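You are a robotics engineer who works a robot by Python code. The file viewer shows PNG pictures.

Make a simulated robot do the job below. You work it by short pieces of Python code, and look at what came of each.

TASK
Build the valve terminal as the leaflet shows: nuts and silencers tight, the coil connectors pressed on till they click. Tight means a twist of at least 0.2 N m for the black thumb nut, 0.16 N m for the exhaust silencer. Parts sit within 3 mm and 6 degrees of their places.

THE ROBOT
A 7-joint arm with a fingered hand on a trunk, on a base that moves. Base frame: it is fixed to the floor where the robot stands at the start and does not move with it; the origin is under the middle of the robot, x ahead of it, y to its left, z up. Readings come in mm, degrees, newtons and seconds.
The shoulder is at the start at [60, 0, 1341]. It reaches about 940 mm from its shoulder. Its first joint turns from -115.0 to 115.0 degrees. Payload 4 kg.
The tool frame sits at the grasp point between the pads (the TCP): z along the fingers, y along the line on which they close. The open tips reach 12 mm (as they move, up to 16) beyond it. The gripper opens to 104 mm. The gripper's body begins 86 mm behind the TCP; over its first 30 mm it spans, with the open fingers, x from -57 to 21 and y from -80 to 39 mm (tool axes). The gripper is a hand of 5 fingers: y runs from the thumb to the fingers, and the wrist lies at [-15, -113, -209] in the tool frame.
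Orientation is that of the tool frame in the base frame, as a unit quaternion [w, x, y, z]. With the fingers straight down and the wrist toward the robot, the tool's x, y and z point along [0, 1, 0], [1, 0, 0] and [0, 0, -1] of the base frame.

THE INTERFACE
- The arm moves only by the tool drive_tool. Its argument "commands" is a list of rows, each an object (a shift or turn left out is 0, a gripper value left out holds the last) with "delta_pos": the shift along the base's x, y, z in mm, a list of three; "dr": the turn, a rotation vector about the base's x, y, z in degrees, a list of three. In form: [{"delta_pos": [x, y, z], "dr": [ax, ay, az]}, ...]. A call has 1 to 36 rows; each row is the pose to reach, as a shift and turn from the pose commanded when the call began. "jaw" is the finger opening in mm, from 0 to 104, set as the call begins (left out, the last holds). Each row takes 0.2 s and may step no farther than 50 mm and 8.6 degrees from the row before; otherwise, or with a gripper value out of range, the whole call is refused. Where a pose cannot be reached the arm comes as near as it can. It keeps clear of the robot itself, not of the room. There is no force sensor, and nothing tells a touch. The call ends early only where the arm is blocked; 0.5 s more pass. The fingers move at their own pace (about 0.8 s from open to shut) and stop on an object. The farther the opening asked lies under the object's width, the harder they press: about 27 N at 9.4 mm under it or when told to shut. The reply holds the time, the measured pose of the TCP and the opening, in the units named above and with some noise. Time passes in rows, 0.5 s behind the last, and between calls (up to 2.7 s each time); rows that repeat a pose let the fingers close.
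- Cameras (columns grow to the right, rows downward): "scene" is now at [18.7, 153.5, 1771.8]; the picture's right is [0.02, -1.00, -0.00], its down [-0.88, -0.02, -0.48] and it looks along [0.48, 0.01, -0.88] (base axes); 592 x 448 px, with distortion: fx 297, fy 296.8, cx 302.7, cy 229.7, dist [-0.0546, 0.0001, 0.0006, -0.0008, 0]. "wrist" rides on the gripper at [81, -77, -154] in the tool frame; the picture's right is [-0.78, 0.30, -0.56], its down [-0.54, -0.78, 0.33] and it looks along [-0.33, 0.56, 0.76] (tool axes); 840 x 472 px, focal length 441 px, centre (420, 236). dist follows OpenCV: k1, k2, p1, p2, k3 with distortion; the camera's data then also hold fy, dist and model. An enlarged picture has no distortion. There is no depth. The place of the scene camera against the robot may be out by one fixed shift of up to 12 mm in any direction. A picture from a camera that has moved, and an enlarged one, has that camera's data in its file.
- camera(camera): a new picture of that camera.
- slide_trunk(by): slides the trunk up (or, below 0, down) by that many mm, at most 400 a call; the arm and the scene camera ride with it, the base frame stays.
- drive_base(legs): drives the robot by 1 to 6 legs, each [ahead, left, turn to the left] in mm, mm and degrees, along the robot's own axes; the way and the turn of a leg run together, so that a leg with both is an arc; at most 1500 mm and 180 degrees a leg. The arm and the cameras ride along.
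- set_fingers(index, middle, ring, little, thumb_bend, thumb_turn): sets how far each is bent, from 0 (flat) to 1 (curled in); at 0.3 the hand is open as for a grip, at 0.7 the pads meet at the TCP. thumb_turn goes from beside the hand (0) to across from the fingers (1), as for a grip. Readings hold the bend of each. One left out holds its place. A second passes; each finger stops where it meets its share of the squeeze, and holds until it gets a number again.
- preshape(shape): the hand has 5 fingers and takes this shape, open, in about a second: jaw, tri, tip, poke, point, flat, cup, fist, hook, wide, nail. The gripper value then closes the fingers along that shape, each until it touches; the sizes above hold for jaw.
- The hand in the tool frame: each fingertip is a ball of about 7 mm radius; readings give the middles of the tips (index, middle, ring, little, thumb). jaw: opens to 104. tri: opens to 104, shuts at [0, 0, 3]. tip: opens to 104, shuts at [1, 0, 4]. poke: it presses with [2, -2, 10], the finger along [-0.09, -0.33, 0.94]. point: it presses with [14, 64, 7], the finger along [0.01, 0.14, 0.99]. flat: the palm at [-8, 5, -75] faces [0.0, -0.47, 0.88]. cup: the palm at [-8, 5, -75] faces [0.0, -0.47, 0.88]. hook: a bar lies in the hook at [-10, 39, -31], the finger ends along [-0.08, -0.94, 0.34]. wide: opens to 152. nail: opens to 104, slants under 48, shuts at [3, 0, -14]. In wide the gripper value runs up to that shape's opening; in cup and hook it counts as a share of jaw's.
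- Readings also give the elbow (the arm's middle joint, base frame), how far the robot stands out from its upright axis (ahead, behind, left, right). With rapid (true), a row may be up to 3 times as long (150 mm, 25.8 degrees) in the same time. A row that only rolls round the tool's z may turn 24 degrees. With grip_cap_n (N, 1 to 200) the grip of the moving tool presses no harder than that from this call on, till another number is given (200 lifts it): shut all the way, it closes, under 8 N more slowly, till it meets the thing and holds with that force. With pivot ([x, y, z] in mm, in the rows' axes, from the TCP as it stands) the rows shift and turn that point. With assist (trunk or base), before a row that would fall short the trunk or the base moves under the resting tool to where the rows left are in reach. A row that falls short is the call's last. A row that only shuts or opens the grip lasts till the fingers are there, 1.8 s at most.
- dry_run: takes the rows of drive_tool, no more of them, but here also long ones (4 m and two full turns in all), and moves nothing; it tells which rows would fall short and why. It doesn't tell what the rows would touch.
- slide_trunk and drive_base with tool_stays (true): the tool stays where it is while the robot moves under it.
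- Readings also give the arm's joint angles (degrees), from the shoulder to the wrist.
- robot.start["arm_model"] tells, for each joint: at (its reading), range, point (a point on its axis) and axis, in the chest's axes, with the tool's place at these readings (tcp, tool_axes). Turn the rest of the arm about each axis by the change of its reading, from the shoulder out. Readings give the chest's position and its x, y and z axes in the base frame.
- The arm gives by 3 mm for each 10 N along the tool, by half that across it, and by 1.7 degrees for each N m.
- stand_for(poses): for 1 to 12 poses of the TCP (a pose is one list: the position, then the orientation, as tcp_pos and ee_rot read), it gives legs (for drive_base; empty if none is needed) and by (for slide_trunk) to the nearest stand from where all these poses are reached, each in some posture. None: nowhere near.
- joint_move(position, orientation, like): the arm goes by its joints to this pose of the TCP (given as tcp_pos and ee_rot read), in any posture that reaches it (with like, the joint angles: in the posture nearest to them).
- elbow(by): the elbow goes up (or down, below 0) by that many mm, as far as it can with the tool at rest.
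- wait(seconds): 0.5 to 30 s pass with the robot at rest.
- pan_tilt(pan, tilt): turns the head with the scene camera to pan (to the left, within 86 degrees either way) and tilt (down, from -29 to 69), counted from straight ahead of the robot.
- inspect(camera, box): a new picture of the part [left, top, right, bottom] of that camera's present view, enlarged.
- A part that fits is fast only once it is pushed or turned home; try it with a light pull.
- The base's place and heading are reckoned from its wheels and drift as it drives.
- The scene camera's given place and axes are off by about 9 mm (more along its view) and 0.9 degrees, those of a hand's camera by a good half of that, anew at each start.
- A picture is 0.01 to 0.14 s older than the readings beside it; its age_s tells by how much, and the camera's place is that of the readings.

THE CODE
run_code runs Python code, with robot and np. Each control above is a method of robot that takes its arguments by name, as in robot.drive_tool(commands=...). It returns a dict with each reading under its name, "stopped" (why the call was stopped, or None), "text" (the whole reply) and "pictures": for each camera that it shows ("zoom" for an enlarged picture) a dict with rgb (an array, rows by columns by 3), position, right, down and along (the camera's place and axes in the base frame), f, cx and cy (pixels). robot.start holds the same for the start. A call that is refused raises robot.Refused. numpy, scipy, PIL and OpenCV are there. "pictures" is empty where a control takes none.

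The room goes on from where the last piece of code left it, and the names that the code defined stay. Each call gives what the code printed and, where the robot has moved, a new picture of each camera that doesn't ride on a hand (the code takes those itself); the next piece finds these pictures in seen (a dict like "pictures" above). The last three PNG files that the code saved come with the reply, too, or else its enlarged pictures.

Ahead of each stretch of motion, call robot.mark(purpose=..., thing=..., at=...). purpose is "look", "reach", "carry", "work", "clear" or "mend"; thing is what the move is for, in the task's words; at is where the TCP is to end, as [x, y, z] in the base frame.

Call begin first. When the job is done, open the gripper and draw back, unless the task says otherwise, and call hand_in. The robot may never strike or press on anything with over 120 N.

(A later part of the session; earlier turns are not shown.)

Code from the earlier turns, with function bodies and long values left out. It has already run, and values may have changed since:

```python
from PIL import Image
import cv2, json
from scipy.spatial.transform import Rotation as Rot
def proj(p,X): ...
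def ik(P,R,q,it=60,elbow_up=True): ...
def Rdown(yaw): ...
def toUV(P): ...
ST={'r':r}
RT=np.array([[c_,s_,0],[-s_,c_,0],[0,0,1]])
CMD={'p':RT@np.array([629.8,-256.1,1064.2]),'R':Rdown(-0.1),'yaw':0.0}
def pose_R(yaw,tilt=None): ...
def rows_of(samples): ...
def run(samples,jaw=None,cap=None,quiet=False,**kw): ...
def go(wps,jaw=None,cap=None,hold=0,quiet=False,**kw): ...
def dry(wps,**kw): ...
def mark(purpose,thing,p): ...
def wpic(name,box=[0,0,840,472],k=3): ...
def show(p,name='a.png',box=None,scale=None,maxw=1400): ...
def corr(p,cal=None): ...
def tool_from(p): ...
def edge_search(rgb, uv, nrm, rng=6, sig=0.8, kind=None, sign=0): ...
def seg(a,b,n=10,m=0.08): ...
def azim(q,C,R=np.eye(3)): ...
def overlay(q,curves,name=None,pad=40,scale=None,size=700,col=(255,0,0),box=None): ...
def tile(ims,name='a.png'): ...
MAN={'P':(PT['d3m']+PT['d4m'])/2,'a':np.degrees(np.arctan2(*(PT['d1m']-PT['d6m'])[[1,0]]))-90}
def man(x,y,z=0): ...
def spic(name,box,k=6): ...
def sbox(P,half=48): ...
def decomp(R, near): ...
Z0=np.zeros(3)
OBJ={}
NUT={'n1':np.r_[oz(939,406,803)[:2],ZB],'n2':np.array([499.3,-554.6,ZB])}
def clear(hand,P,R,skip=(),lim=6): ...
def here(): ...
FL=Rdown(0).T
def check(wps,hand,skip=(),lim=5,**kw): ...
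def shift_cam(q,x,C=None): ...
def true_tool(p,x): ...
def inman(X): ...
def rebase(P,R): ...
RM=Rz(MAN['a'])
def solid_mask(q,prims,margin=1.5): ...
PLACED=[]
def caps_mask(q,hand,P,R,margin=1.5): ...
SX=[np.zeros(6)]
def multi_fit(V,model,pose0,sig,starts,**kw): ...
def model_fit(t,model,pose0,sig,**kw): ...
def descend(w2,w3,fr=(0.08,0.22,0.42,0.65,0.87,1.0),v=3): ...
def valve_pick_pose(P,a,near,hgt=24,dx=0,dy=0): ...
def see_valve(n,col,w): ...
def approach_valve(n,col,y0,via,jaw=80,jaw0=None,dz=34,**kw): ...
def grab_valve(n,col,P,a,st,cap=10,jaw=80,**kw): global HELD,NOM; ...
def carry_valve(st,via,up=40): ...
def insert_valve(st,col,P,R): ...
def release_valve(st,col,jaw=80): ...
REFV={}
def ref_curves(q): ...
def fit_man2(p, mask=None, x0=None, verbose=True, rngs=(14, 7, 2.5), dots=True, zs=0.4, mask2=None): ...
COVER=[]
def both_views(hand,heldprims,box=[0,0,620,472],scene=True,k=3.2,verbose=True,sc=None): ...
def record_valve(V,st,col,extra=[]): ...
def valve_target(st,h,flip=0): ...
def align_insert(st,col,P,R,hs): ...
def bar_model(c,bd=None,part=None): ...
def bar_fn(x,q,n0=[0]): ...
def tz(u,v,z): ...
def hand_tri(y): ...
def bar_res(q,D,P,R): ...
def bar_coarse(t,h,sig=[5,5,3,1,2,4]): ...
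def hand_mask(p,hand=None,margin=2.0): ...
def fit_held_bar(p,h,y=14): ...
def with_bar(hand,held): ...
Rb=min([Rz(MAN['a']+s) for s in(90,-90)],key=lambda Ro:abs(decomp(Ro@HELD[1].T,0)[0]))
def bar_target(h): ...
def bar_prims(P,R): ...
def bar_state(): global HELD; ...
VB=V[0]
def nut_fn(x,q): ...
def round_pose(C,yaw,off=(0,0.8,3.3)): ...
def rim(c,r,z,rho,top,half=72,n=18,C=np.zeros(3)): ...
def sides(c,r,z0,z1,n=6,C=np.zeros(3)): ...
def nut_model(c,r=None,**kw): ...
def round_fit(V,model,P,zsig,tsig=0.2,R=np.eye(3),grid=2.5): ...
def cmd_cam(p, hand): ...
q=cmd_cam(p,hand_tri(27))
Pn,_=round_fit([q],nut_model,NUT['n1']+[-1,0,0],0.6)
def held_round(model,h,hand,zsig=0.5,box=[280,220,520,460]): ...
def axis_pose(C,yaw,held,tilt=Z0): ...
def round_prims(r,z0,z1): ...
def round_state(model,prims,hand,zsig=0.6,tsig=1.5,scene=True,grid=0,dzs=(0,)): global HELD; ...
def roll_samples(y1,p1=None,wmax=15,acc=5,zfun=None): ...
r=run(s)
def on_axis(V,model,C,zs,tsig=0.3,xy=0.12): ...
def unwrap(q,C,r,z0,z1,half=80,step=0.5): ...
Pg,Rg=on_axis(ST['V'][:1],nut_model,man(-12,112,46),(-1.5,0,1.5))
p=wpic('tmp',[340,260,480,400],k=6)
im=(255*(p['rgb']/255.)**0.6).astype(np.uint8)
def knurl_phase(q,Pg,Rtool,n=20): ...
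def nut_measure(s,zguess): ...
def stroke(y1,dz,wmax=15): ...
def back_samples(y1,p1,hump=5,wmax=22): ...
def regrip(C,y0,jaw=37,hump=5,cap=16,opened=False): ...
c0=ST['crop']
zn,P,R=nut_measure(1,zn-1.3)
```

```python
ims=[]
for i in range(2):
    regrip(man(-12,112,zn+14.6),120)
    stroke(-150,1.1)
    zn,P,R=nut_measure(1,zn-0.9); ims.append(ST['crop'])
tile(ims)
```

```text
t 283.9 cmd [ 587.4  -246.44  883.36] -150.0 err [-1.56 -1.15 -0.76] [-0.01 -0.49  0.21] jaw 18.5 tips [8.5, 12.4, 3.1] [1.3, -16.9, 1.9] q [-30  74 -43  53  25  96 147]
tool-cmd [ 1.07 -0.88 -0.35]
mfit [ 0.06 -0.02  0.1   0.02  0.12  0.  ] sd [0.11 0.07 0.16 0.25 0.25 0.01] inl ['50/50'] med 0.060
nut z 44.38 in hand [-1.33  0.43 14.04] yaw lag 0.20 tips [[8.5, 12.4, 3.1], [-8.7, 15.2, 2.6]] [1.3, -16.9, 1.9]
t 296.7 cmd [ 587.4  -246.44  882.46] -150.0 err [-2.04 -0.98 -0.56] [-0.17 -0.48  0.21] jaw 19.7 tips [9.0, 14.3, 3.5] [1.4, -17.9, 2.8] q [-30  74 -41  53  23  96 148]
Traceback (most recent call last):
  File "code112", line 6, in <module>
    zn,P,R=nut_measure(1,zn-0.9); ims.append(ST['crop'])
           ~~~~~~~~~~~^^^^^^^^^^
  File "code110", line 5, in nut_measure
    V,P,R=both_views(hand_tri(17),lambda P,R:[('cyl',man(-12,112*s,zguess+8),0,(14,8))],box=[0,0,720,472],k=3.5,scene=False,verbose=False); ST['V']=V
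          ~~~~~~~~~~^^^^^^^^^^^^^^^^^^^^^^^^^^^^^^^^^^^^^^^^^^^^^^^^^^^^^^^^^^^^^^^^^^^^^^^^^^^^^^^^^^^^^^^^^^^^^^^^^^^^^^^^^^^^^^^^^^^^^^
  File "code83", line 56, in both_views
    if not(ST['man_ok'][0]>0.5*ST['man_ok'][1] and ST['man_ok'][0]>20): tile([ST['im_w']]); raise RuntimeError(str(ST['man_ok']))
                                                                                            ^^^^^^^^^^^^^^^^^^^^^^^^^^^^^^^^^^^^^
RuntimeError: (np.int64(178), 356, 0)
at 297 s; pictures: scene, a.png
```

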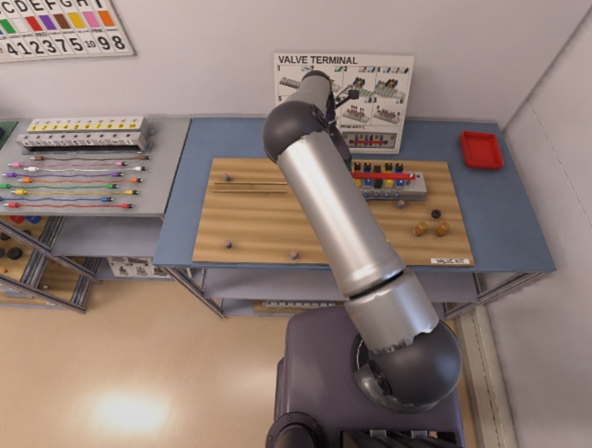

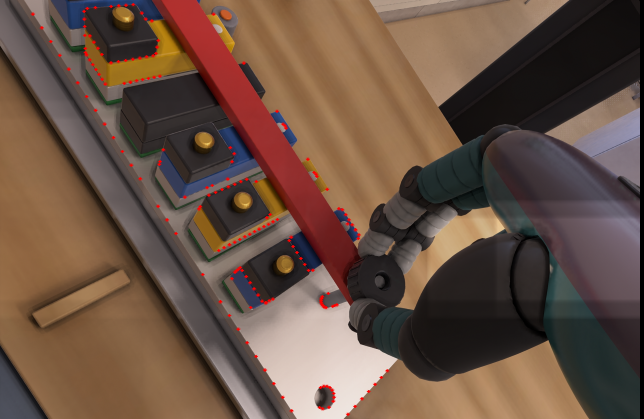

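```python
def both_views(hand,heldprims,box=[0,0,620,472],scene=True,k=3.2,verbose=True,sc=None,valves=True):
    p=wpic('tmp',box,k=k); P0,R0=tool_from(p); x0=np.r_[CMD['p']-P0,0,0,0]; q0=shift_cam(corr(p),x0)
    hp=heldprims(CMD['p'],R0) if heldprims else []
    hm=hand_mask(p,hand,1.0); m2=hm|solid_mask(q0,hp+COVER,2.5); m1=m2|solid_mask(q0,PLACED,2.0)
    xm=fit_man2(p,m1,x0,verbose=verbose,mask2=m2 if valves else None,rngs=(26,14,7,2.5),zs=1.0,dots=False)
    P,R=true_tool(p,xm); q=shift_cam(corr(p),xm); q['mask']=hm; V=[q]
    ST['im_w']=overlay(q,[ST['manfit'][0]],box=[0,0,q['rgb'].shape[1],q['rgb'].shape[0]],size=640)
    if not(ST['man_ok'][0]>0.38*ST['man_ok'][1] and ST['man_ok'][0]>20): tile([ST['im_w']]); raise RuntimeError(str(ST['man_ok']))
    ok=ST['man_ok']
    if scene:
        s=spic('tmpS',sbox(man(0,np.clip(inman(P)[1],-45,45),10) if sc is None else sc)); s0=shift_cam(corr(s),SX[0]); hm=caps_mask(s0,hand,P,R)
        m2=hm|solid_mask(s0,hp+COVER,2.5)
        xs=fit_man2(s,m2|solid_mask(s0,PLACED,2.0),SX[0],rngs=(6,3,2.5),dots=False,verbose=verbose,mask2=m2)
        if ST['man_ok'][0]>40 and ST['man_ok'][0]>0.55*ST['man_ok'][1]:
            SX[0]=np.r_[xs[:2],SX[0][2:]]; qs=shift_cam(corr(s),xs); qs['mask']=hm; V.append(qs)
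        else: print('scene view not anchored')
    print('tool-cmd',P-CMD['p'],'refs %d/%d'%ok[:2]); return V,P,R
V,P,R=both_views(hand_tri(17),lambda P,R:[('cyl',man(-12,112,52),0,(14,8))],box=[0,0,720,472],k=3.5,scene=False,valves=False)
old=dict(REFV)
for st,col in((1,'b'),(2,'y'),(3,'b'),(4,'k'),(5,'y')):
    others=[pr for s2 in range(1,st) for pr in OBJ[f'v{s2}']]
    print('old',inman(old[st][0]),end=' '); record_valve([V[0],dict(VB,mask=VB['mask'])],st,col,COVER+[('cyl',man(-12,112,52),0,(14,8))])
zn,P,R=nut_measure(1,43.5); tile([ST['crop']])
```

```text
man2 [ 4.82  0.51  0.59  0.   -0.01 -0.02] sd [0.12 0.13 0.4 ] edges 49/65 dots 0
tool-cmd [ 0.7  -0.32 -0.04] refs 49/65
old [-0.65 80.68  3.57] valve 1 [-0.66 80.3   3.52] [-0.35  0.08 -0.32] 0.99
old [-0.65 47.72  4.11] valve 2 [-0.42 47.78  3.47] [ 0.2   0.06 -0.73] 0.96
old [-0.83 16.59  4.2 ] valve 3 [-0.62 16.54  3.52] [0.1  0.04 0.1 ] 0.99
old [  0.07 -15.62   3.82] valve 4 [ -0.52 -15.79   3.56] [ 0.15 -0.05 -0.11] 0.96
old [ -0.6 -47.8   3.9] valve 5 [ -0.57 -47.43   4.02] [ 0.08  0.04 -0.25] 0.91
tool-cmd [ 0.68 -0.36 -0.09] refs 249/362
mfit [ 0.04 -0.01  0.06  0.04  0.02 -0.  ] sd [0.11 0.07 0.16 0.25 0.25 0.01] inl ['52/52'] med 0.060
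nut z 43.17 in hand [-0.74  0.38 14.61] yaw lag 0.27 tips [[9.0, 14.3, 3.5], [-8.0, 16.3, 2.9]] [1.4, -17.9, 2.8]
at 297 s; pictures: a.png
```

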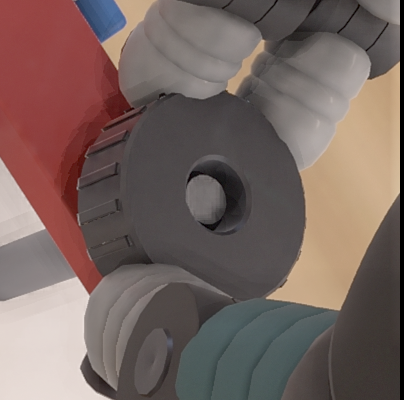

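```python
def bar_check(V,hide):
    VV=[dict(v,mask=v['mask']|solid_mask(v,hide,1.5)) for v in V]
    Pg,Rg=model_fit(VV,bar_model,(man(-12.4,0,33.7),Rb),[.5,.3,3,1,1,.4],rngs=(20,12,7,3.5,2.5),verbose=False); print('bar',*sorted([inman(Pg+Rg@[s,0,0]) for s in(112,-112)],key=lambda a:-a[1]),round(ST['inl'],2))
bar_check(ST['V'],[('cyl',man(-12,112,52),0,(14,8))]+[pr for pr in PLACED if pr[1][2]>MAN['P'][2]+36])
regrip(man(-12,112,zn+14.8),120)
stroke(-150,1.1)
zn,P,R=nut_measure(1,zn-0.9); tile([ST['crop']])
bar_check(ST['V'],[('cyl',man(-12,112,52),0,(14,8))]+[pr for pr in PLACED if pr[1][2]>MAN['P'][2]+36])
```

```text
bar [-12.68 112.    33.88] [ -12.44 -112.     34.56] 1.0
t 309.6 cmd [ 587.4  -246.44  881.46] -150.0 err [-2.55  0.5  -1.66] [ 0.08 -0.41 -0.26] jaw 19.0 tips [8.9, 13.7, 2.8] [0.1, -16.9, 2.9] q [-30  74 -42  52  24  96 148]
tool-cmd [ 1.    0.02 -0.31] refs 245/364
mfit [ 0.05 -0.02  0.06  0.01 -0.01 -0.  ] sd [0.11 0.07 0.16 0.25 0.26 0.01] inl ['51/51'] med 0.093
nut z 42.23 in hand [-0.47  0.83 14.33] yaw lag -0.21 tips [[8.9, 13.7, 2.8], [-9.2, 16.5, 3.0]] [0.1, -16.9, 2.9]
bar [-12.64 112.    33.93] [ -12.5  -112.     34.45] 1.0
at 310 s; pictures: scene, a.png
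```

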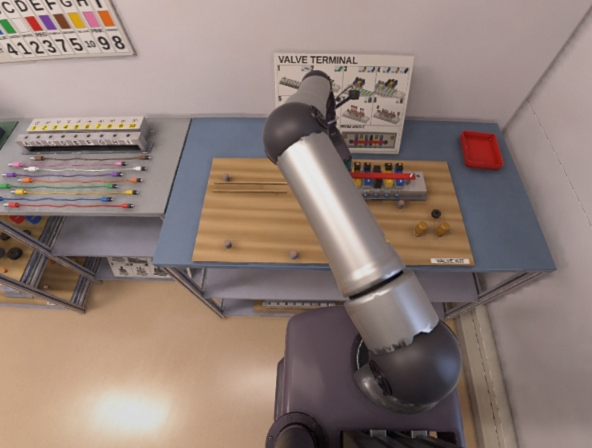

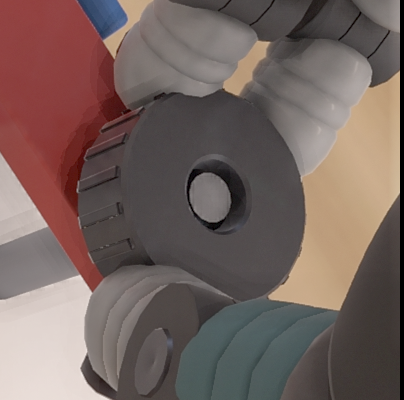

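```python
def knurl_strip(V,Pg,R,r=13.7,z0=8,z1=13.5,half=55):
    im,th=unwrap(V[0],Pg,r,z0,z1,half=half,step=0.25); ty=np.degrees(np.arctan2(R[1,0],R[0,0])); return im,(th-ty+180)%360-180,th
def rib_phase(V,Pg,R,per,**kw):
    im,rel,th=knurl_strip(V,Pg,R,**kw); g=im.astype(float).sum(2).mean(0); from scipy.ndimage import gaussian_filter1d as G1
    e=np.abs(np.gradient(G1(g,1.5))); e=e-G1(e,per*4); w=np.hanning(len(e)); z=(e*w*np.exp(-2j*np.pi*rel/per)).sum()
    return -np.angle(z)/2/np.pi*per,abs(z)/(np.abs(e)*w).sum(),im
Pg=man(-12,112,zn); print([(n,np.round(rib_phase(ST['V'],Pg,R,360/n)[1],2)) for n in range(14,28)])
regrip(man(-12,112,zn+14.8),-10,cap=27)
zn,P,R=nut_measure(1,zn); STR=[]
def strip_now(s,per=18):
    V=ST['V']; ph,qv,im=rib_phase(V,man(-12,112*s,zn),R,per); print('   phase %.1f q %.2f'%(ph,qv)); STR.append((255*(im/255.)**0.55).astype(np.uint8)); Image.fromarray(cv2.resize(np.vstack([np.pad(i,((0,3),(0,0),(0,0))) for i in STR]),None,fx=1.6,fy=1.3)).save('a.png')
strip_now(1)
for y in(-55,-82):
    stroke(y,0.1,wmax=8); zn,P,R=nut_measure(1,zn); strip_now(1)
bar_check(ST['V'],[('cyl',man(-12,112,52),0,(14,8))]+[pr for pr in PLACED if pr[1][2]>MAN['P'][2]+36])
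```

```text
[(14, np.float64(0.18)), (15, np.float64(0.25)), (16, np.float64(0.28)), (17, np.float64(0.25)), (18, np.float64(0.16)), (19, np.float64(0.09)), (20, np.float64(0.16)), (21, np.float64(0.27)), (22, np.float64(0.35)), (23, np.float64(0.37)), (24, np.float64(0.34)), (25, np.float64(0.29)), (26, np.float64(0.24)), (27, np.float64(0.2))]
tool-cmd [-1.27  0.52 -0.84] refs 90/103
mfit [-0.04  0.07  0.14 -0.14 -0.05 -0.  ] sd [0.08 0.1  0.17 0.26 0.26 0.01] inl ['52/52'] med 0.113
nut z 42.07 in hand [-0.12  1.27 14.12] yaw lag 0.19 tips [[8.4, 16.1, 4.3], [-9.0, 15.6, 3.9]] [-0.3, -17.9, 2.1]
   phase 6.7 q 0.16
t 318.1 cmd [ 587.4  -246.44  881.51] -55.0 err [-3.46  0.35 -1.81] [0.34 0.24 0.29] jaw 14.6 tips [8.6, 15.0, 3.5] [-1.6, -16.7, 2.9] q [-47  57 -40  95  -7  27  86]
tool-cmd [-0.98  0.72 -0.59] refs 91/112
mfit [ 0.04  0.03  0.02  0.05 -0.05 -0.  ] sd [0.07 0.11 0.17 0.26 0.25 0.01] inl ['48/48'] med 0.103
nut z 41.79 in hand [ 0.54  1.29 14.53] yaw lag 0.25 tips [[8.6, 15.0, 3.5], [-9.0, 15.5, 3.9]] [-1.6, -16.7, 2.9]
   phase -8.4 q 0.22
Traceback (most recent call last):
  File "code115", line 15, in <module>
    stroke(y,0.1,wmax=8); zn,P,R=nut_measure(1,zn); strip_now(1)
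                                                    ~~~~~~~~~^^^
  File "code115", line 12, in strip_now
    V=ST['V']; ph,qv,im=rib_phase(V,man(-12,112*s,zn),R,per); print('   phase %.1f q %.2f'%(ph,qv)); STR.append((255*(im/255.)**0.55).astype(np.uint8)); Image.fromarray(cv2.resize(np.vstack([np.pad(i,((0,3),(0,0),(0,0))) for i in STR]),None,fx=1.6,fy=1.3)).save('a.png')
                                                                                                                                                                                    ~~~~~~~~~^^^^^^^^^^^^^^^^^^^^^^^^^^^^^^^^^^^^^^^^^^^^^^
ValueError: all the input array dimensions except for the concatenation axis must match exactly, but along dimension 1, the array at index 0 has size 441 and the array at index 1 has size 440
at 318 s; pictures: scene, a.png
```

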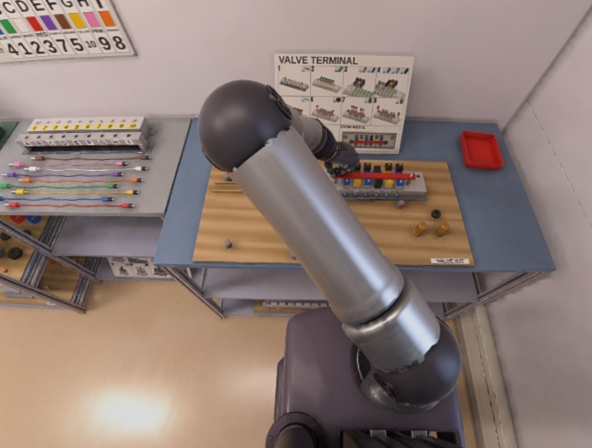

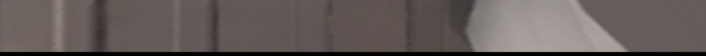

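```python
def show_strips():
    ims=[np.pad(i[:,:400],((0,3),(0,0),(0,0))) for i in STR]; Image.fromarray(cv2.resize(np.vstack(ims),None,fx=2,fy=1.3,interpolation=cv2.INTER_CUBIC)).save('a.png')
def strip_now(C,**kw):
    im,rel,th=knurl_strip(ST['V'],C,R,**kw); STR.append((255*(im/255.)**0.55).astype(np.uint8)); show_strips()
stroke(-82,0.1,wmax=8); zn,P,R=nut_measure(1,zn); strip_now(man(-12,112,zn))
bar_check(ST['V'],[('cyl',man(-12,112,52),0,(14,8))]+[pr for pr in PLACED if pr[1][2]>MAN['P'][2]+36])
```

```text
t 319.6 cmd [ 587.4  -246.44  881.41] -82.0 err [-3.68  0.95 -1.61] [ 0.22 -0.05  0.32] jaw 14.6 tips [8.6, 15.0, 3.5] [-1.6, -16.7, 2.9] q [-46  63 -43  83   2  50 101]
tool-cmd [-0.68  1.14 -0.51] refs 272/353
mfit [ 0.01  0.05  0.03  0.01 -0.06 -0.  ] sd [0.09 0.1  0.17 0.27 0.25 0.01] inl ['49/49'] med 0.115
nut z 41.93 in hand [ 0.45  1.14 14.38] yaw lag 0.29 tips [[8.6, 15.0, 3.5], [-9.0, 15.5, 3.9]] [-1.6, -16.7, 2.9]
bar [-12.85 112.15  33.56] [ -12.94 -111.85   33.59] 1.0
at 320 s; pictures: scene, a.png
```

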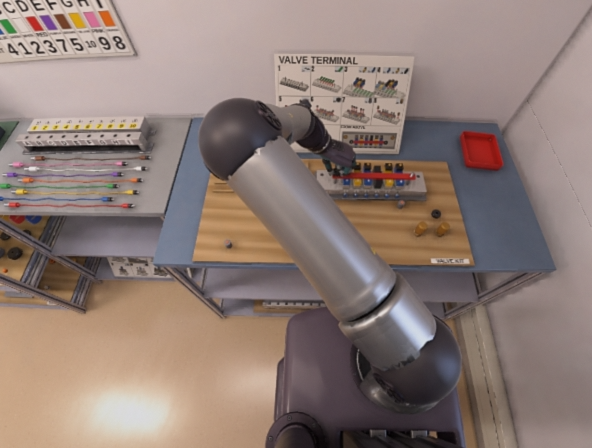

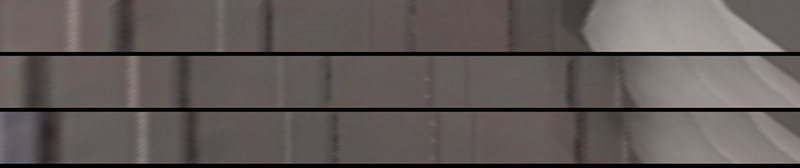

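```python
for y in(-109,-136):
    stroke(y,0.1,wmax=8); zn,P,R=nut_measure(1,zn); strip_now(man(-12,112,zn))
    bar_check(ST['V'],[('cyl',man(-12,112,52),0,(14,8))]+[pr for pr in PLACED if pr[1][2]>MAN['P'][2]+36])
    if abs(decomp(R,CMD['yaw'])[0]-CMD['yaw'])>0.7: break
```

```text
t 321.1 cmd [ 587.4  -246.44  881.31] -109.0 err [-3.52  1.21 -1.71] [ 0.41 -0.19  0.44] jaw 14.3 tips [9.8, 15.7, 3.8] [-1.6, -16.7, 2.9] q [-42  68 -44  70  10  72 118]
tool-cmd [-0.2   1.53 -0.47] refs 263/344
mfit [ 0.07  0.03  0.09 -0.05 -0.01  0.  ] sd [0.11 0.08 0.17 0.26 0.25 0.01] inl ['49/49'] med 0.076
nut z 41.86 in hand [ 0.69  1.31 14.39] yaw lag 0.47 tips [[9.8, 15.7, 3.8], [-9.0, 15.5, 3.9]] [-1.6, -16.7, 2.9]
bar [-12.71 112.3   33.78] [ -12.44 -111.7    34.81] 1.0
t 322.7 cmd [ 587.4  -246.44  881.21] -136.0 err [-2.03  1.35 -0.21] [ 0.02 -0.16  0.34] jaw 14.4 tips [9.8, 15.7, 3.8] [-0.7, -16.1, 3.4] q [-34  73 -43  58  19  90 136]
tool-cmd [ 0.35  1.57 -0.22] refs 248/330
mfit [ 0.03  0.02  0.02  0.03 -0.05 -0.  ] sd [0.11 0.07 0.17 0.25 0.26 0.01] inl ['49/49'] med 0.098
nut z 41.76 in hand [ 0.86  1.3  14.64] yaw lag 0.34 tips [[9.8, 15.7, 3.8], [-9.0, 15.5, 3.9]] [-0.7, -16.1, 3.4]
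bar [-12.71 112.    33.63] [ -12.38 -112.     35.16] 1.0
at 323 s; pictures: scene, a.png
```

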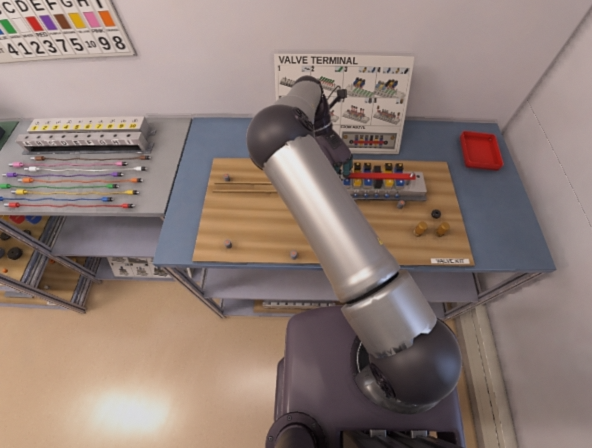

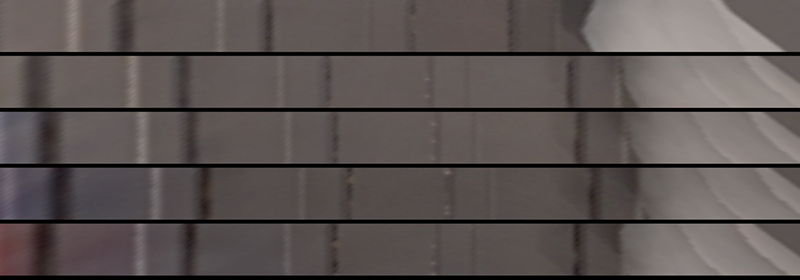

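```python
s=spic('tmpS',[350,150,449,224]); s0=shift_cam(corr(s),SX[0]); hm=caps_mask(s0,hand_tri(17),P,R); m2=hm|solid_mask(s0,COVER,3)
xs=fit_man2(s,m2|solid_mask(s0,PLACED,2.0),SX[0],rngs=(6,3,2.5),dots=False,mask2=m2); qs=shift_cam(corr(s),xs); qs['mask']=hm
bar_check([ST['V'][0],qs],[('cyl',man(-12,112,52),0,(14,8))]+[pr for pr in PLACED if pr[1][2]>MAN['P'][2]+36])
cur=[k@Rb.T+man(-12.5,0,33.7) for k in bar_model(Rb.T@(qs['position']-man(-12.5,0,33.7)))[0]]
c=proj(qs,man(-12,-70,38))[0].astype(int); overlay(qs,cur,'a.png',box=[c[0]-150,c[1]-70,c[0]+150,c[1]+80],scale=3,col=(0,255,255))
```

```text
man2 [ 0.25 -0.   -0.15  0.   -0.01  0.04] sd [0.3  0.13 0.35] edges 337/358 dots 0
bar [-12.75 112.69  33.65] [ -12.79 -111.31   34.58] 0.87
at 323 s; pictures: a.png
```

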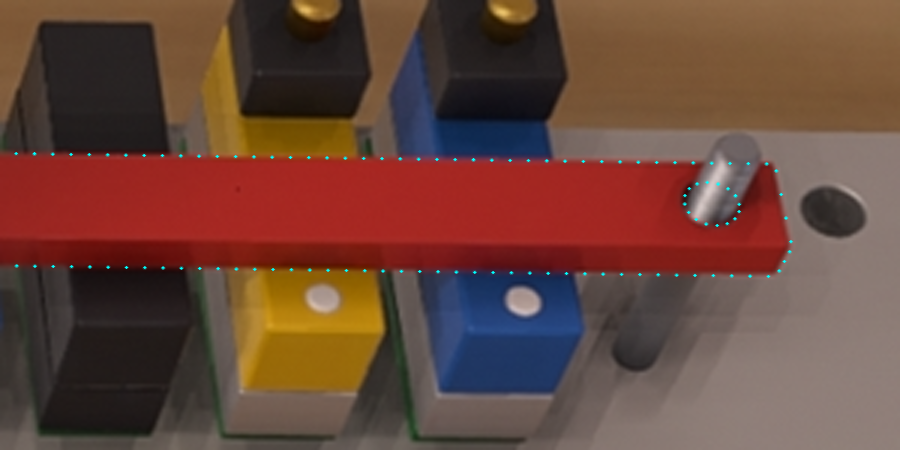

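```python
def right_end():
    s=spic('tmpS',[350,150,449,224]); s0=shift_cam(corr(s),SX[0]); hm=caps_mask(s0,hand_tri(17),P,R); m2=hm|solid_mask(s0,COVER,3)
    xs=fit_man2(s,m2|solid_mask(s0,PLACED,2.0),SX[0],rngs=(6,3,2.5),dots=False,mask2=m2,verbose=False); qs=shift_cam(corr(s),xs); qs['mask']=hm; return qs
def end_rise(qs):
    out=[]
    for y0,y1 in((-20,20),(-70,-40),(-105,-85)):
        o=[]
        for x_,z_ in((-3.6,41.6),(-21.4,33.9)):
            X=seg(man(x_,y0,z_),man(x_,y1,z_),20); uv=proj(qs,X); d=proj(qs,X+[0,0,1])-uv; off,g=edge_search(qs['rgb'],uv,np.tile([0,-1.],(20,1)),4,kind='red'); o.append(np.median(off/-d[:,1]))
        out.append(np.mean(o))
    print('bar rise at y=0,-55,-95:',np.array(out))
end_rise(qs)
print(robot.dry_run(commands=rows_of(roll_samples(-159,wmax=8)))['text'].split('fingertips at')[0])
stroke(-159,0.08,wmax=8); zn,P,R=nut_measure(1,zn); strip_now(man(-12,112,zn)); end_rise(right_end())
```

```text
bar rise at y=0,-55,-95: [0.26 0.28 0.31]
every row is in reach

t 324.0 cmd [ 587.4  -246.44  881.13] -159.0 err [-1.6   1.09 -0.23] [ 0.04 -0.41  0.5 ] jaw 15.1 tips [8.2, 14.8, 4.4] [2.3, -16.0, 2.6] q [-28  76 -42  50  28 100 154]
tool-cmd [ 0.81  1.08 -0.28] refs 246/358
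mfit [ 0.04 -0.02  0.05 -0.01 -0.02 -0.  ] sd [0.11 0.07 0.17 0.25 0.26 0.01] inl ['48/48'] med 0.094
nut z 41.68 in hand [ 0.74  1.16 14.58] yaw lag 0.51 tips [[8.2, 14.8, 4.4], [-11.4, 12.9, 2.9]] [2.3, -16.0, 2.6]
bar rise at y=0,-55,-95: [0.56 0.82 1.09]
at 324 s; pictures: scene, a.png
```

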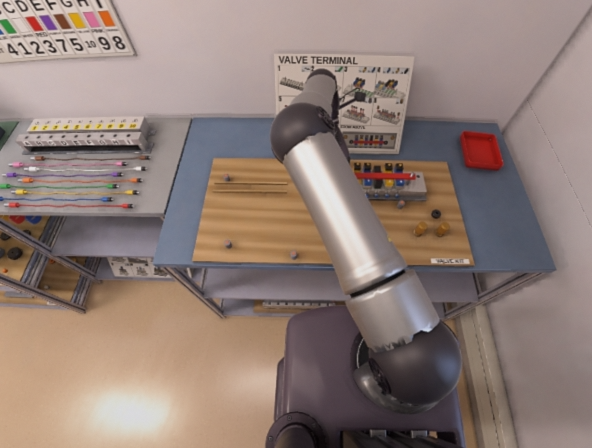

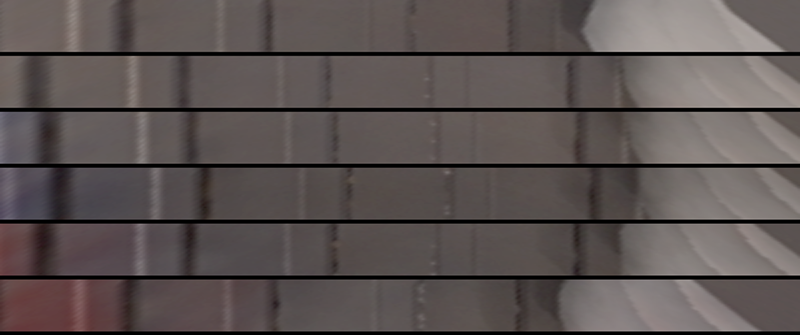

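```python
mark('work','thumb nut',CMD['p'])
stroke(-127,-0.1,wmax=8); zn,P,R=nut_measure(1,zn); strip_now(man(-12,112,zn)); end_rise(right_end())
ZL=zn
```

```text
t 325.6 cmd [ 587.4  -246.44  881.23] -127.0 err [-1.7   0.92 -0.33] [ 0.38 -0.26 -0.03] jaw 15.1 tips [7.7, 16.1, 4.2] [0.7, -15.9, 3.2] q [-36  72 -43  61  16  84 130]
tool-cmd [ 0.55  1.34 -0.35] refs 237/320
mfit [ 0.04  0.02  0.04 -0.01 -0.03 -0.  ] sd [0.11 0.06 0.17 0.25 0.26 0.01] inl ['49/49'] med 0.102
nut z 41.83 in hand [ 0.34  1.34 14.46] yaw lag 0.01 tips [[7.7, 16.1, 4.2], [-11.4, 12.9, 2.9]] [0.7, -15.9, 3.2]
bar rise at y=0,-55,-95: [0.99 0.63 0.44]
at 326 s; pictures: scene, a.png
```

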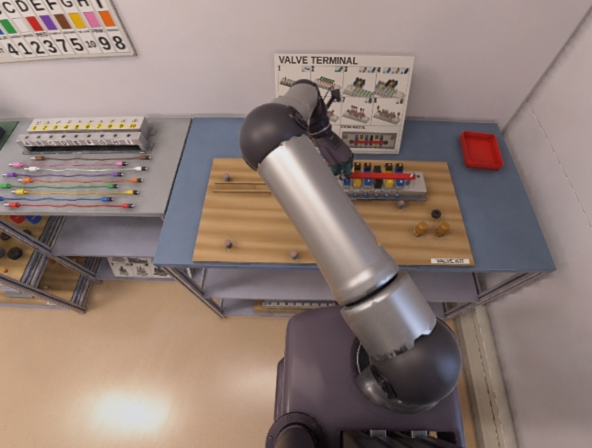

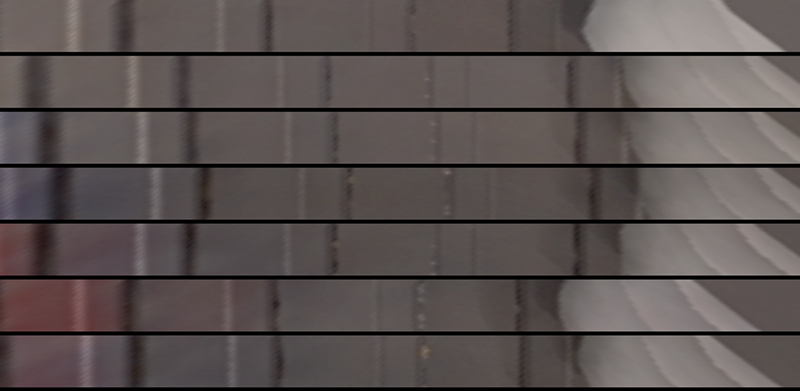

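```python
OBJ['nL']=[('cyl',man(-12,112,52.5),0,(13.8,5.3))]; COVER.append(('cyl',man(-12,112,50),0,(14,8)))
for y in(60,80,90,100,110,120,135):
    w_=round_pose(NUT['n2']+[0,0,10.5],y); print(y,clear(hand_tri(27),w_[0],Rdown(y),('n2',),lim=10))
mark('clear','thumb nut',CMD['p']+[0,0,35]); run([here()],jaw=39,cap=200,quiet=True)
w0=round_pose(NUT['n2']+[0.5,-1,11.3],90)
wps=[(CMD['p']+[0,0,35],None),([545,-360,920],-30,Z0),([505,-520,915],65,Z0),(w0[0]+[0,0,75],90,Z0),(w0[0]+[0,0,22],90,Z0)]
c=check(wps,hand_tri(27),blend=20,skip=('nL',)); d=dry(wps); print(d); assert c>2 and 'every' in d
mark('reach','thumb nut',w0[0]); r=go(wps,blend=20); print(r['fingertips'])
p=wpic('tmp',[280,220,520,460],k=4); q=cmd_cam(p,hand_tri(27))
Pn,_=round_fit([q],nut_model,NUT['n2']+[0.5,-1,0.7],0.6); print(Pn); tile([cv2.resize(p['rgb'],None,fx=.5,fy=.5,interpolation=cv2.INTER_AREA)])
```

```text
60 []
80 []
90 []
100 []
110 []
120 []
135 []
rows 32 clearance {}
would fall short: row 25, 26, 27, 28, 29, 30, 31, 32 (row 25: joint 6, 7 at its end (1 is at the shoulder); short by 3.0 mm and 72.0 degrees; another posture of the arm reaches the last pose; with assist the robot looks for a place from which the rows are in reach)

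Traceback (most recent call last):
  File "code121", line 8, in <module>
    c=check(wps,hand_tri(27),blend=20,skip=('nL',)); d=dry(wps); print(d); assert c>2 and 'every' in d
                                                                                  ^^^^^^^^^^^^^^^^^^^^
AssertionError
at 327 s; pictures: scene
```

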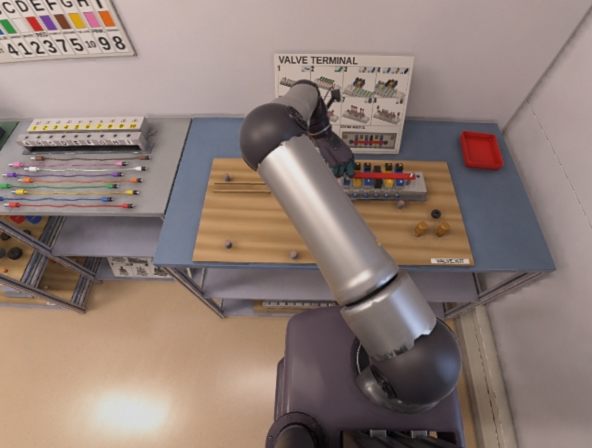

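```python
def dry_long(wps):
    s=[np.r_[w[0],CMD['yaw'] if w[1] is None else w[1],0,0,0] for w in wps]; out=[]; last=here()
    for a in s:
        n=int(np.ceil(max(abs(a[3]-last[3])/40,1e-9))); out+=[last+(a-last)*(i+1)/n for i in range(n)]; last=a
    return robot.dry_run(commands=rows_of(out))['text'].split('fingertips at')[0][:170].strip()
CR=man(-12,-112,61)
for y2,via in ((90,[([520,-300,905],-20),([480,-420,890],40)]),(90,[([480,-300,900],-10),([470,-400,890],50)]),(40,[([545,-360,920],-40)]),(10,[([545,-360,920],-50)])):
    w0=round_pose(NUT['n2']+[0.5,-1,11.3],y2)
    base=[(CMD['p']+[0,0,35],None)]+via+[(w0[0]+[0,0,75],y2),(w0[0],y2)]
    print(y2,dry_long(base))
    for ya in(120,100,80):
        print('   ',ya,dry_long(base+[(w0[0]+[0,0,110],y2),(CR+[0,0,25],ya),(CR,ya),(CR,-160)]))
```

```text
90 would fall short: row 7, 8, 9 (row 7: joint 6, 7 at its end (1 is at the shoulder); short by 12.0 mm and 58.0 degrees; another posture of the arm reaches the last pose; w
    120 would fall short: row 7, 8, 9, 10, 11, 12, 13, 14 (row 7: joint 6, 7 at its end (1 is at the shoulder); short by 12.0 mm and 58.0 degrees; another posture of the arm reac
    100 would fall short: row 7, 8, 9, 10, 11, 12, 13, 14 (row 7: joint 6, 7 at its end (1 is at the shoulder); short by 12.0 mm and 58.0 degrees; another posture of the arm reac
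    80 would fall short: row 7, 8, 9, 10, 11, 12, 13 (row 7: joint 6, 7 at its end (1 is at the shoulder); short by 12.0 mm and 58.0 degrees; another posture of the arm reaches
90 would fall short: row 7, 8 (row 7: joint 6, 7 at its end (1 is at the shoulder); short by 17.0 mm and 34.0 degrees; another posture of the arm reaches the last pose; with
    120 would fall short: row 7, 8, 9, 10, 11, 12, 13 (row 7: joint 6, 7 at its end (1 is at the shoulder); short by 17.0 mm and 34.0 degrees; another posture of the arm reaches
    100 would fall short: row 7, 8, 9, 10, 11, 12, 13 (row 7: joint 6, 7 at its end (1 is at the shoulder); short by 17.0 mm and 34.0 degrees; another posture of the arm reaches
    80 would fall short: row 7, 8, 9, 10, 11, 12 (row 7: joint 6, 7 at its end (1 is at the shoulder); short by 17.0 mm and 34.0 degrees; another posture of the arm reaches the
40 every row is in reach
    120 would fall short: row 9, 10, 11, 12, 13 (row 9: joint 6, 7 at its end (1 is at the shoulder); short by 12.0 mm and 56.0 degrees; another posture of the arm reaches the la
    100 would fall short: row 9, 10, 11, 12, 13 (row 9: joint 6, 7 at its end (1 is at the shoulder); short by 13.0 mm and 65.0 degrees; another posture of the arm reaches the la
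    80 would fall short: row 9, 10, 11 (row 9: joint 6, 7 at its end (1 is at the shoulder); short by 27.0 mm and 65.0 degrees; another posture of the arm reaches the last pose;
10 every row is in reach
    120 would fall short: row 9, 10, 11, 12, 13 (row 9: joint 6, 7 at its end (1 is at the shoulder); short by 8.0 mm and 57.0 degrees; another posture of the arm reaches the las
    100 would fall short: row 9, 10, 11, 12, 13 (row 9: joint 6, 7 at its end (1 is at the shoulder); short by 11.0 mm and 69.0 degrees; another posture of the arm reaches the la
    80 would fall short: row 9, 10, 11 (row 9: joint 6, 7 at its end (1 is at the shoulder); short by 14.0 mm and 69.0 degrees; another posture of the arm reaches the last pose;
at 327 s; pictures: scene
```

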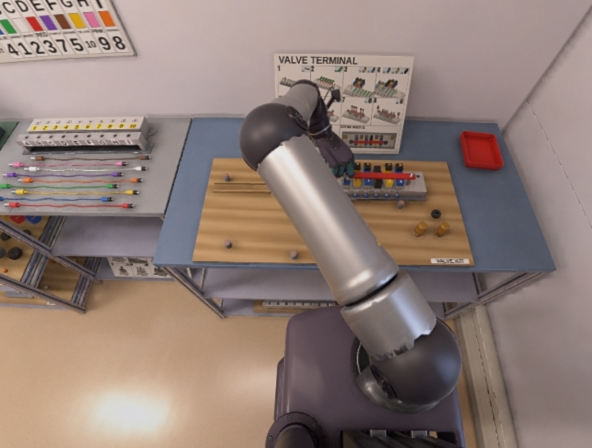

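```python
w0=round_pose(NUT['n2']+[0.5,-1,11.3],90)
for via in ([([575,-255,915],0),([540,-380,915],65)],[([585,-248,915],30),([540,-400,915],80)],[([560,-280,915],10),([520,-420,915],75)]):
    base=[(CMD['p']+[0,0,35],None)]+via+[(w0[0]+[0,0,90],90),(w0[0],90)]
    print(dry([(b[0],b[1],Z0) for b in base]),dry_long(base))
    for ya,yb in((120,-160),(110,-120)):
        print('   ',ya,dry_long(base+[(w0[0]+[0,0,110],90),(CR+[0,0,25],ya),(CR,ya),(CR,yb),(CR,ya)]))
```

```text
would fall short: row 25, 26, 27, 28, 29, 30, 31, 32, 33, 34 (row 25: joint 6, 7 at its end (1 is at the shoulder); short by 3.0 mm and 86.0 degrees; another posture of the arm reaches the last pose; with assist the robot looks for a place from which the rows are in reach)
 would fall short: row 7, 8, 9 (row 7: joint 6, 7 at its end (1 is at the shoulder); short by 15.0 mm and 80.0 degrees; another posture of the arm reaches the last pose; w
    120 would fall short: row 7, 8, 9, 10, 11, 12, 13, 14, 25, 26 (row 7: joint 6, 7 at its end (1 is at the shoulder); short by 15.0 mm and 80.0 degrees; another posture of the
    110 would fall short: row 7, 8, 9, 10, 11, 12, 13, 14, 23, 24 (row 7: joint 6, 7 at its end (1 is at the shoulder); short by 15.0 mm and 80.0 degrees; another posture of the
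would fall short: row 25, 26, 27, 28, 29, 30, 31, 32, 33, 34, 35 (row 25: joint 6, 7 at its end (1 is at the shoulder); short by 6.0 mm and 92.0 degrees; another posture of the arm reaches the last pose; with assist the robot looks for a place from which the rows are in reach)
 would fall short: row 6, 7, 8, 9 (row 6: joint 6, 7 at its end (1 is at the shoulder); short by 23.0 mm and 102.0 degrees; another posture of the arm reaches the last pos
    120 would fall short: row 6, 7, 8, 9, 10, 11, 12, 13, 14, 25, 26 (row 6: joint 6, 7 at its end (1 is at the shoulder); short by 23.0 mm and 102.0 degrees; another posture of
    110 would fall short: row 6, 7, 8, 9, 10, 11, 12, 13, 14, 23, 24 (row 6: joint 6, 7 at its end (1 is at the shoulder); short by 23.0 mm and 102.0 degrees; another posture of
would fall short: row 25, 26, 27, 28, 29, 30, 31, 32, 33, 34 (row 25: joint 6, 7 at its end (1 is at the shoulder); short by 3.0 mm and 80.0 degrees; another posture of the arm reaches the last pose; with assist the robot looks for a place from which the rows are in reach)
 would fall short: row 7, 8, 9 (row 7: joint 6, 7 at its end (1 is at the shoulder); short by 13.0 mm and 60.0 degrees; another posture of the arm reaches the last pose; w
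    120 would fall short: row 7, 8, 9, 10, 11, 12, 13, 14, 25, 26 (row 7: joint 6, 7 at its end (1 is at the shoulder); short by 13.0 mm and 60.0 degrees; another posture of the
    110 would fall short: row 7, 8, 9, 10, 11, 12, 13, 14, 23, 24 (row 7: joint 6, 7 at its end (1 is at the shoulder); short by 13.0 mm and 60.0 degrees; another posture of the
at 327 s; pictures: scene
```

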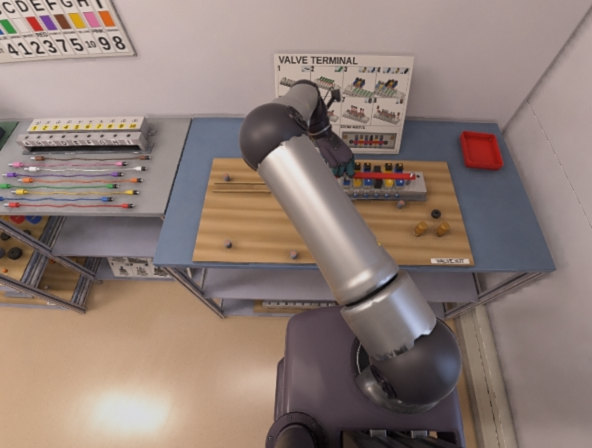

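```python
for y in(10,25,40):
    w_=round_pose(NUT['n2']+[0,0,10.5],y); print(y,clear(hand_tri(27),w_[0],Rdown(y),('n2',),lim=12))
w0=round_pose(NUT['n2']+[0.5,-1,11.3],35)
base=[(CMD['p']+[0,0,35],None),([545,-360,920],-40),(w0[0]+[0,0,90],35),(w0[0],35)]
for ya,yb in((70,-160),(60,-170),(50,-180),(40,-190)):
    print(ya,yb,dry_long(base+[(w0[0]+[0,0,110],35),(CR+[0,0,25],ya),(CR,ya),(CR,yb),(CR,ya)]))
for sh in(1143,):
    for y in(120,90,60,-160,-180):
        q,e=ik(CR-[toUV([163.9,-267])[0]+59-59,toUV([163.9,-267])[1],sh],Rdown(y),[10,65,0,70,20 if y>0 else -20,70,-120 if y>0 else 120]); print(y,q.round(),round(e,1))
```

```text
10 [('s2', 'thP', 5.0)]
25 [('s2', 'thP', 10.0)]
40 []
70 -160 would fall short: row 9, 10, 11, 22 (row 9: joint 6, 7 at its end (1 is at the shoulder); short by 30.0 mm and 74.0 degrees; another posture of the arm reaches the last p
60 -170 would fall short: row 9, 10, 11, 22 (row 9: joint 6, 7 at its end (1 is at the shoulder); short by 32.0 mm and 84.0 degrees; another posture of the arm reaches the last p
50 -180 every row is in reach
40 -190 every row is in reach
120 [  23.   73.    0.   44.   21.   94. -147.] 0.0
90 [  27.   65.    0.   59.   33.   77. -130.] 0.0
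60 [  29.   57.    0.   75.   46.   56. -118.] 0.0
-160 [  9.  71.  -1.  47. -17.  95. 154.] 0.0
-180 [ 12.  75.  -1.  39.  -7. 103. 168.] 0.0
at 327 s; pictures: scene
```

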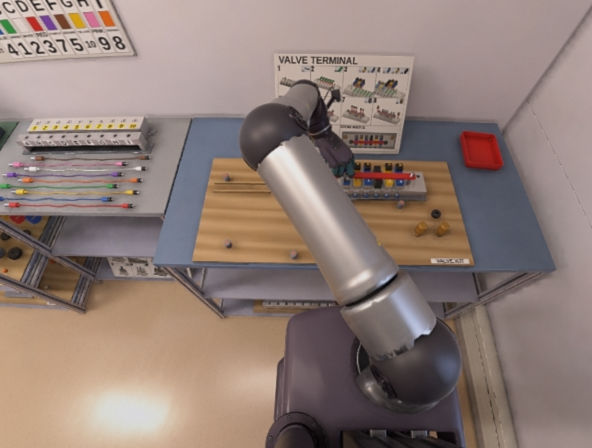

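```python
def rows_of(samples):
    rows=[]; last=np.zeros(3)
    for s in samples:
        R=pose_R(s[3],s[4:]); dr=np.degrees(Rot.from_matrix(R@CMD['R'].T).as_rotvec()); n=np.linalg.norm(dr)
        if n>1e-6: dr=min([dr*(n+360*k)/n for k in(-1,0,1)],key=lambda v:np.linalg.norm(v-last))
        last=dr; rows.append({'delta_pos':[float(x) for x in RT.T@(s[:3]-CMD['p'])],'dr':[float(x) for x in RT.T@dr]})
    return rows
w0=round_pose(NUT['n2']+[0.5,-1,11.3],60)
base=[(CMD['p']+[0,0,35],None),([545,-360,920],-30),(w0[0]+[0,0,90],60),(w0[0],60)]
for ya,yb in((120,-160),(110,-170),(100,-180)):
    print(ya,yb,dry_long(base+[(w0[0]+[0,0,110],70),(CR+[0,0,25],ya),(CR,ya),(CR,yb),(CR,ya)]))
```

```text
120 -160 every row is in reach
110 -170 every row is in reach
100 -180 every row is in reach
at 327 s; pictures: scene
```

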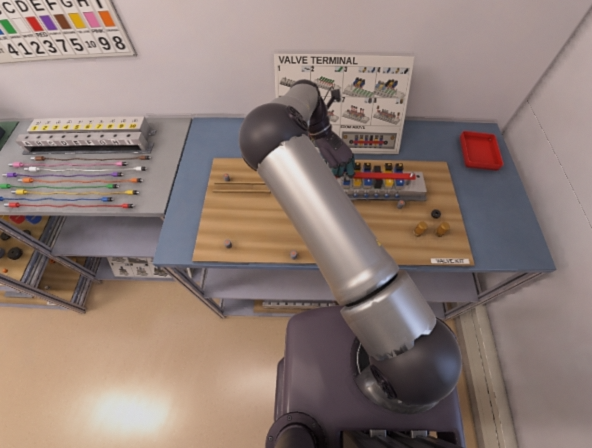

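```python
w0=round_pose(NUT['n2']+[0.5,-1,11.3],75)
wps=[(CMD['p']+[0,0,35],None),([545,-360,920],-30,Z0),([505,-520,910],55,Z0),(w0[0]+[0,0,70],75,Z0),(w0[0]+[0,0,22],75,Z0)]
c=check(wps,hand_tri(27),blend=20,skip=('nL',)); d=dry(wps); print(d); assert c>2 and 'every' in d
mark('reach','thumb nut',w0[0]); r=go(wps,blend=20); print(r['fingertips'],r['elbow'])
p=wpic('tmp',[280,220,520,460],k=4); q=cmd_cam(p,hand_tri(27))
Pn,_=round_fit([q],nut_model,NUT['n2']+[0.5,-1,0.7],0.6); print(Pn); im=cv2.resize(p['rgb'],None,fx=.4,fy=.4,interpolation=cv2.INTER_AREA)
assert np.linalg.norm(Pn-NUT['n2'])<6 and ST['inl']>0.8
w0=round_pose(Pn+[0,0,10.9],75,off=(0,0,3.3))
r=go([w0],v=9,acc=6); r=run([here()],jaw=0,cap=16)
mark('carry','thumb nut',man(-12,-112,62))
r=go([(w0[0]+[0,0,28],None)],v=9,acc=7); print(r['fingertips'])
HELD=held_round(nut_model,(np.array([0,0,14.2]),FL),hand_tri(17),zsig=0.3); del OBJ['n2']
assert ST['inl']>0.8
Y0=115; w1=axis_pose(man(-12,-112,62),Y0,HELD)
wps=[(np.r_[CMD['p'][:2]+[3,3],912],82),(w1[0]+[0,0,14],)+w1[1:],w1]
c=check(wps,hand_tri(17),blend=15,v=28,acc=10); d=dry(wps); print(d); assert c>2 and 'every' in d
r=go(wps,blend=15,v=28,acc=10)
P,R,X=round_state(nut_model,round_prims(14,0,16),hand_tri(17),grid=1.5,scene=False,zsig=0.25)
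```

```text
rows 30 clearance {}
every row is in reach

t 334.5 cmd [ 500.09 -556.27  825.4 ] 75.0 err [-1.4  -1.14 -0.4 ] [-0.42  0.18  0.14] jaw 40.6 tips [8.4, 26.3, 3.4] [-0.1, -27.7, 2.9] q [  37   64   -4   73 -139  -67   40]
[[8.4, 26.3, 3.4], [-8.7, 27.1, 2.5], [-25.0, -7.2, -56.3], [-36.9, -7.4, -61.6], [-0.1, -27.7, 2.9]] [527.5, -267.8, 1293.7]
mfit [ 0.15  0.11 -0.28 -0.01  0.07  0.  ] sd [0.18 0.11 0.29 0.19 0.19 0.01] inl ['75/75'] med 0.078
[ 501.03 -553.52  788.73]
t 335.6 cmd [ 501.03 -553.52  802.93] 75.0 err [-1.49 -1.94 -1.23] [-0.42  0.18  0.14] jaw 40.6 tips [8.4, 26.3, 3.4] [-0.1, -27.7, 2.9] q [  38   67   -3   72 -140  -65   40]
t 337.7 cmd [ 501.03 -553.52  802.93] 75.0 err [-1.48 -1.72 -1.33] [-0.42  0.18  0.14] jaw 18.4 tips [8.5, 16.3, 4.0] [0.7, -17.5, 2.6] q [  38   67   -3   72 -140  -65   40]
t 339.0 cmd [ 501.03 -553.52  830.93] 75.0 err [-2.65 -0.77 -1.13] [-0.42  0.18  0.14] jaw 18.7 tips [8.5, 16.3, 4.0] [0.7, -17.5, 2.6] q [  37   63   -4   74 -140  -67   41]
[[8.5, 16.3, 4.0], [-10.1, 16.4, 2.6], [-24.5, -5.4, -65.4], [-37.5, -5.3, -70.2], [0.7, -17.5, 2.6]]
mfit [ 0.15 -0.23 -0.28  0.35 -0.04 -0.  ] sd [0.19 0.26 0.25 0.77 0.51 0.01] inl ['51/51'] med 0.061
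held [-0.39  0.89 13.58] tilt [0.76 1.52]
rows 10 clearance {}
every row is in reach

t 341.6 cmd [ 589.21 -471.39  900.17] 115.0 err [-2.91 -0.25 -0.67] [-0.35 -0.1   0.16] jaw 19.0 tips [8.8, 15.3, 3.5] [-0.2, -17.5, 3.3] q [  18   69  -12   48 -147  -94   32]
man2 [ 1.26 -0.11  1.03 -0.02 -0.02  0.04] sd [0.12 0.09 0.22] edges 68/84 dots 0
tool-cmd [-1.27 -0.87  0.47] refs 68/84
mfit [ 0.   -0.1   0.09 -0.13 -0.01  0.  ] sd [0.17 0.25 0.22 0.72 0.66 0.01] inl ['50/50'] med 0.084
part [ -12.62 -113.     62.65] lean [-1.5   1.55] held [-0.96  0.55 13.39] [0.84 1.75]
at 342 s; pictures: scene, a.png
```

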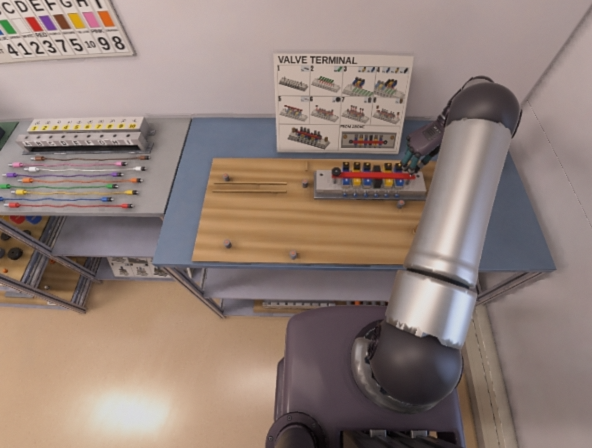

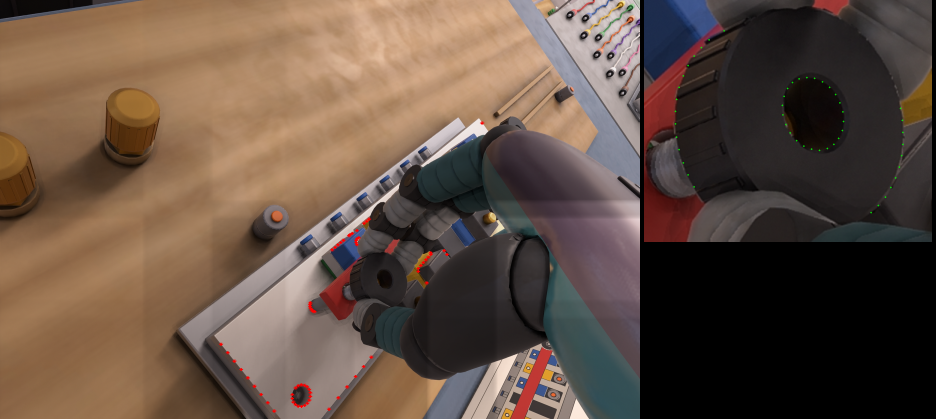

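```python
HELD=(np.array([-1.25,0.85,14.1]),FL); rebase(P,R)
r=descend(axis_pose(man(-12,-112,58.5),Y0,HELD),axis_pose(man(-12,-112,52.5),Y0,HELD),fr=(0.2,0.45,0.75,1))
P,R,X=round_state(nut_model,round_prims(14,0,16),hand_tri(17),scene=False,zsig=0.4)
assert X[2]<54.3 and np.hypot(X[0]+12,X[1]+112)<1.3
r=go([(np.r_[man(-12,-112,0)[:2]-0.5*(CMD['R']@HELD[0])[:2],CMD['p'][2]-6.6],None)],v=2.5,acc=3)
zn,P,R=nut_measure(-1,47.3)
```

```text
rebase [-1.27 -0.87  0.47] 0.26 [ 0.28  0.13 -0.  ]
t 343.2 cmd [ 588.42 -471.73  891.18] 115.0 err [-0.82  1.06 -1.28] [-0.35 -0.1   0.16] jaw 18.9 tips [8.8, 15.3, 3.5] [-0.2, -17.5, 3.3] q [  18   70  -12   48 -146  -94   32]
man2 [ 1.67 -0.73  0.47 -0.01 -0.02  0.07] sd [0.13 0.1  0.27] edges 56/72 dots 0
tool-cmd [-0.28 -0.35 -0.62] refs 56/72
mfit [-0.04 -0.29  0.3  -0.33 -0.22 -0.  ] sd [0.16 0.29 0.28 0.72 0.64 0.01] inl ['51/51'] med 0.078
part [ -12.91 -112.8    52.6 ] lean [-0.1   0.79] held [-0.52  0.74 13.37] [-0.13  0.56]
t 344.1 cmd [ 589.11 -470.88  884.58] 115.0 err [-1.11 -0.86 -0.58] [-0.34  0.02  0.16] jaw 18.9 tips [8.8, 15.3, 3.5] [-0.4, -16.1, 2.8] q [  17   71  -15   48 -144  -94   31]
tool-cmd [-0.04 -0.75  0.57] refs 57/71
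mfit [-0.04 -0.07  0.11  0.12  0.03  0.  ] sd [0.07 0.11 0.17 0.26 0.25 0.01] inl ['50/50'] med 0.103
nut z 46.88 in hand [-0.53  0.97 13.68] yaw lag 0.24 tips [[8.8, 15.3, 3.5], [-9.7, 14.2, 3.1]] [-0.4, -16.1, 2.8]
at 344 s; pictures: scene, a.png
```

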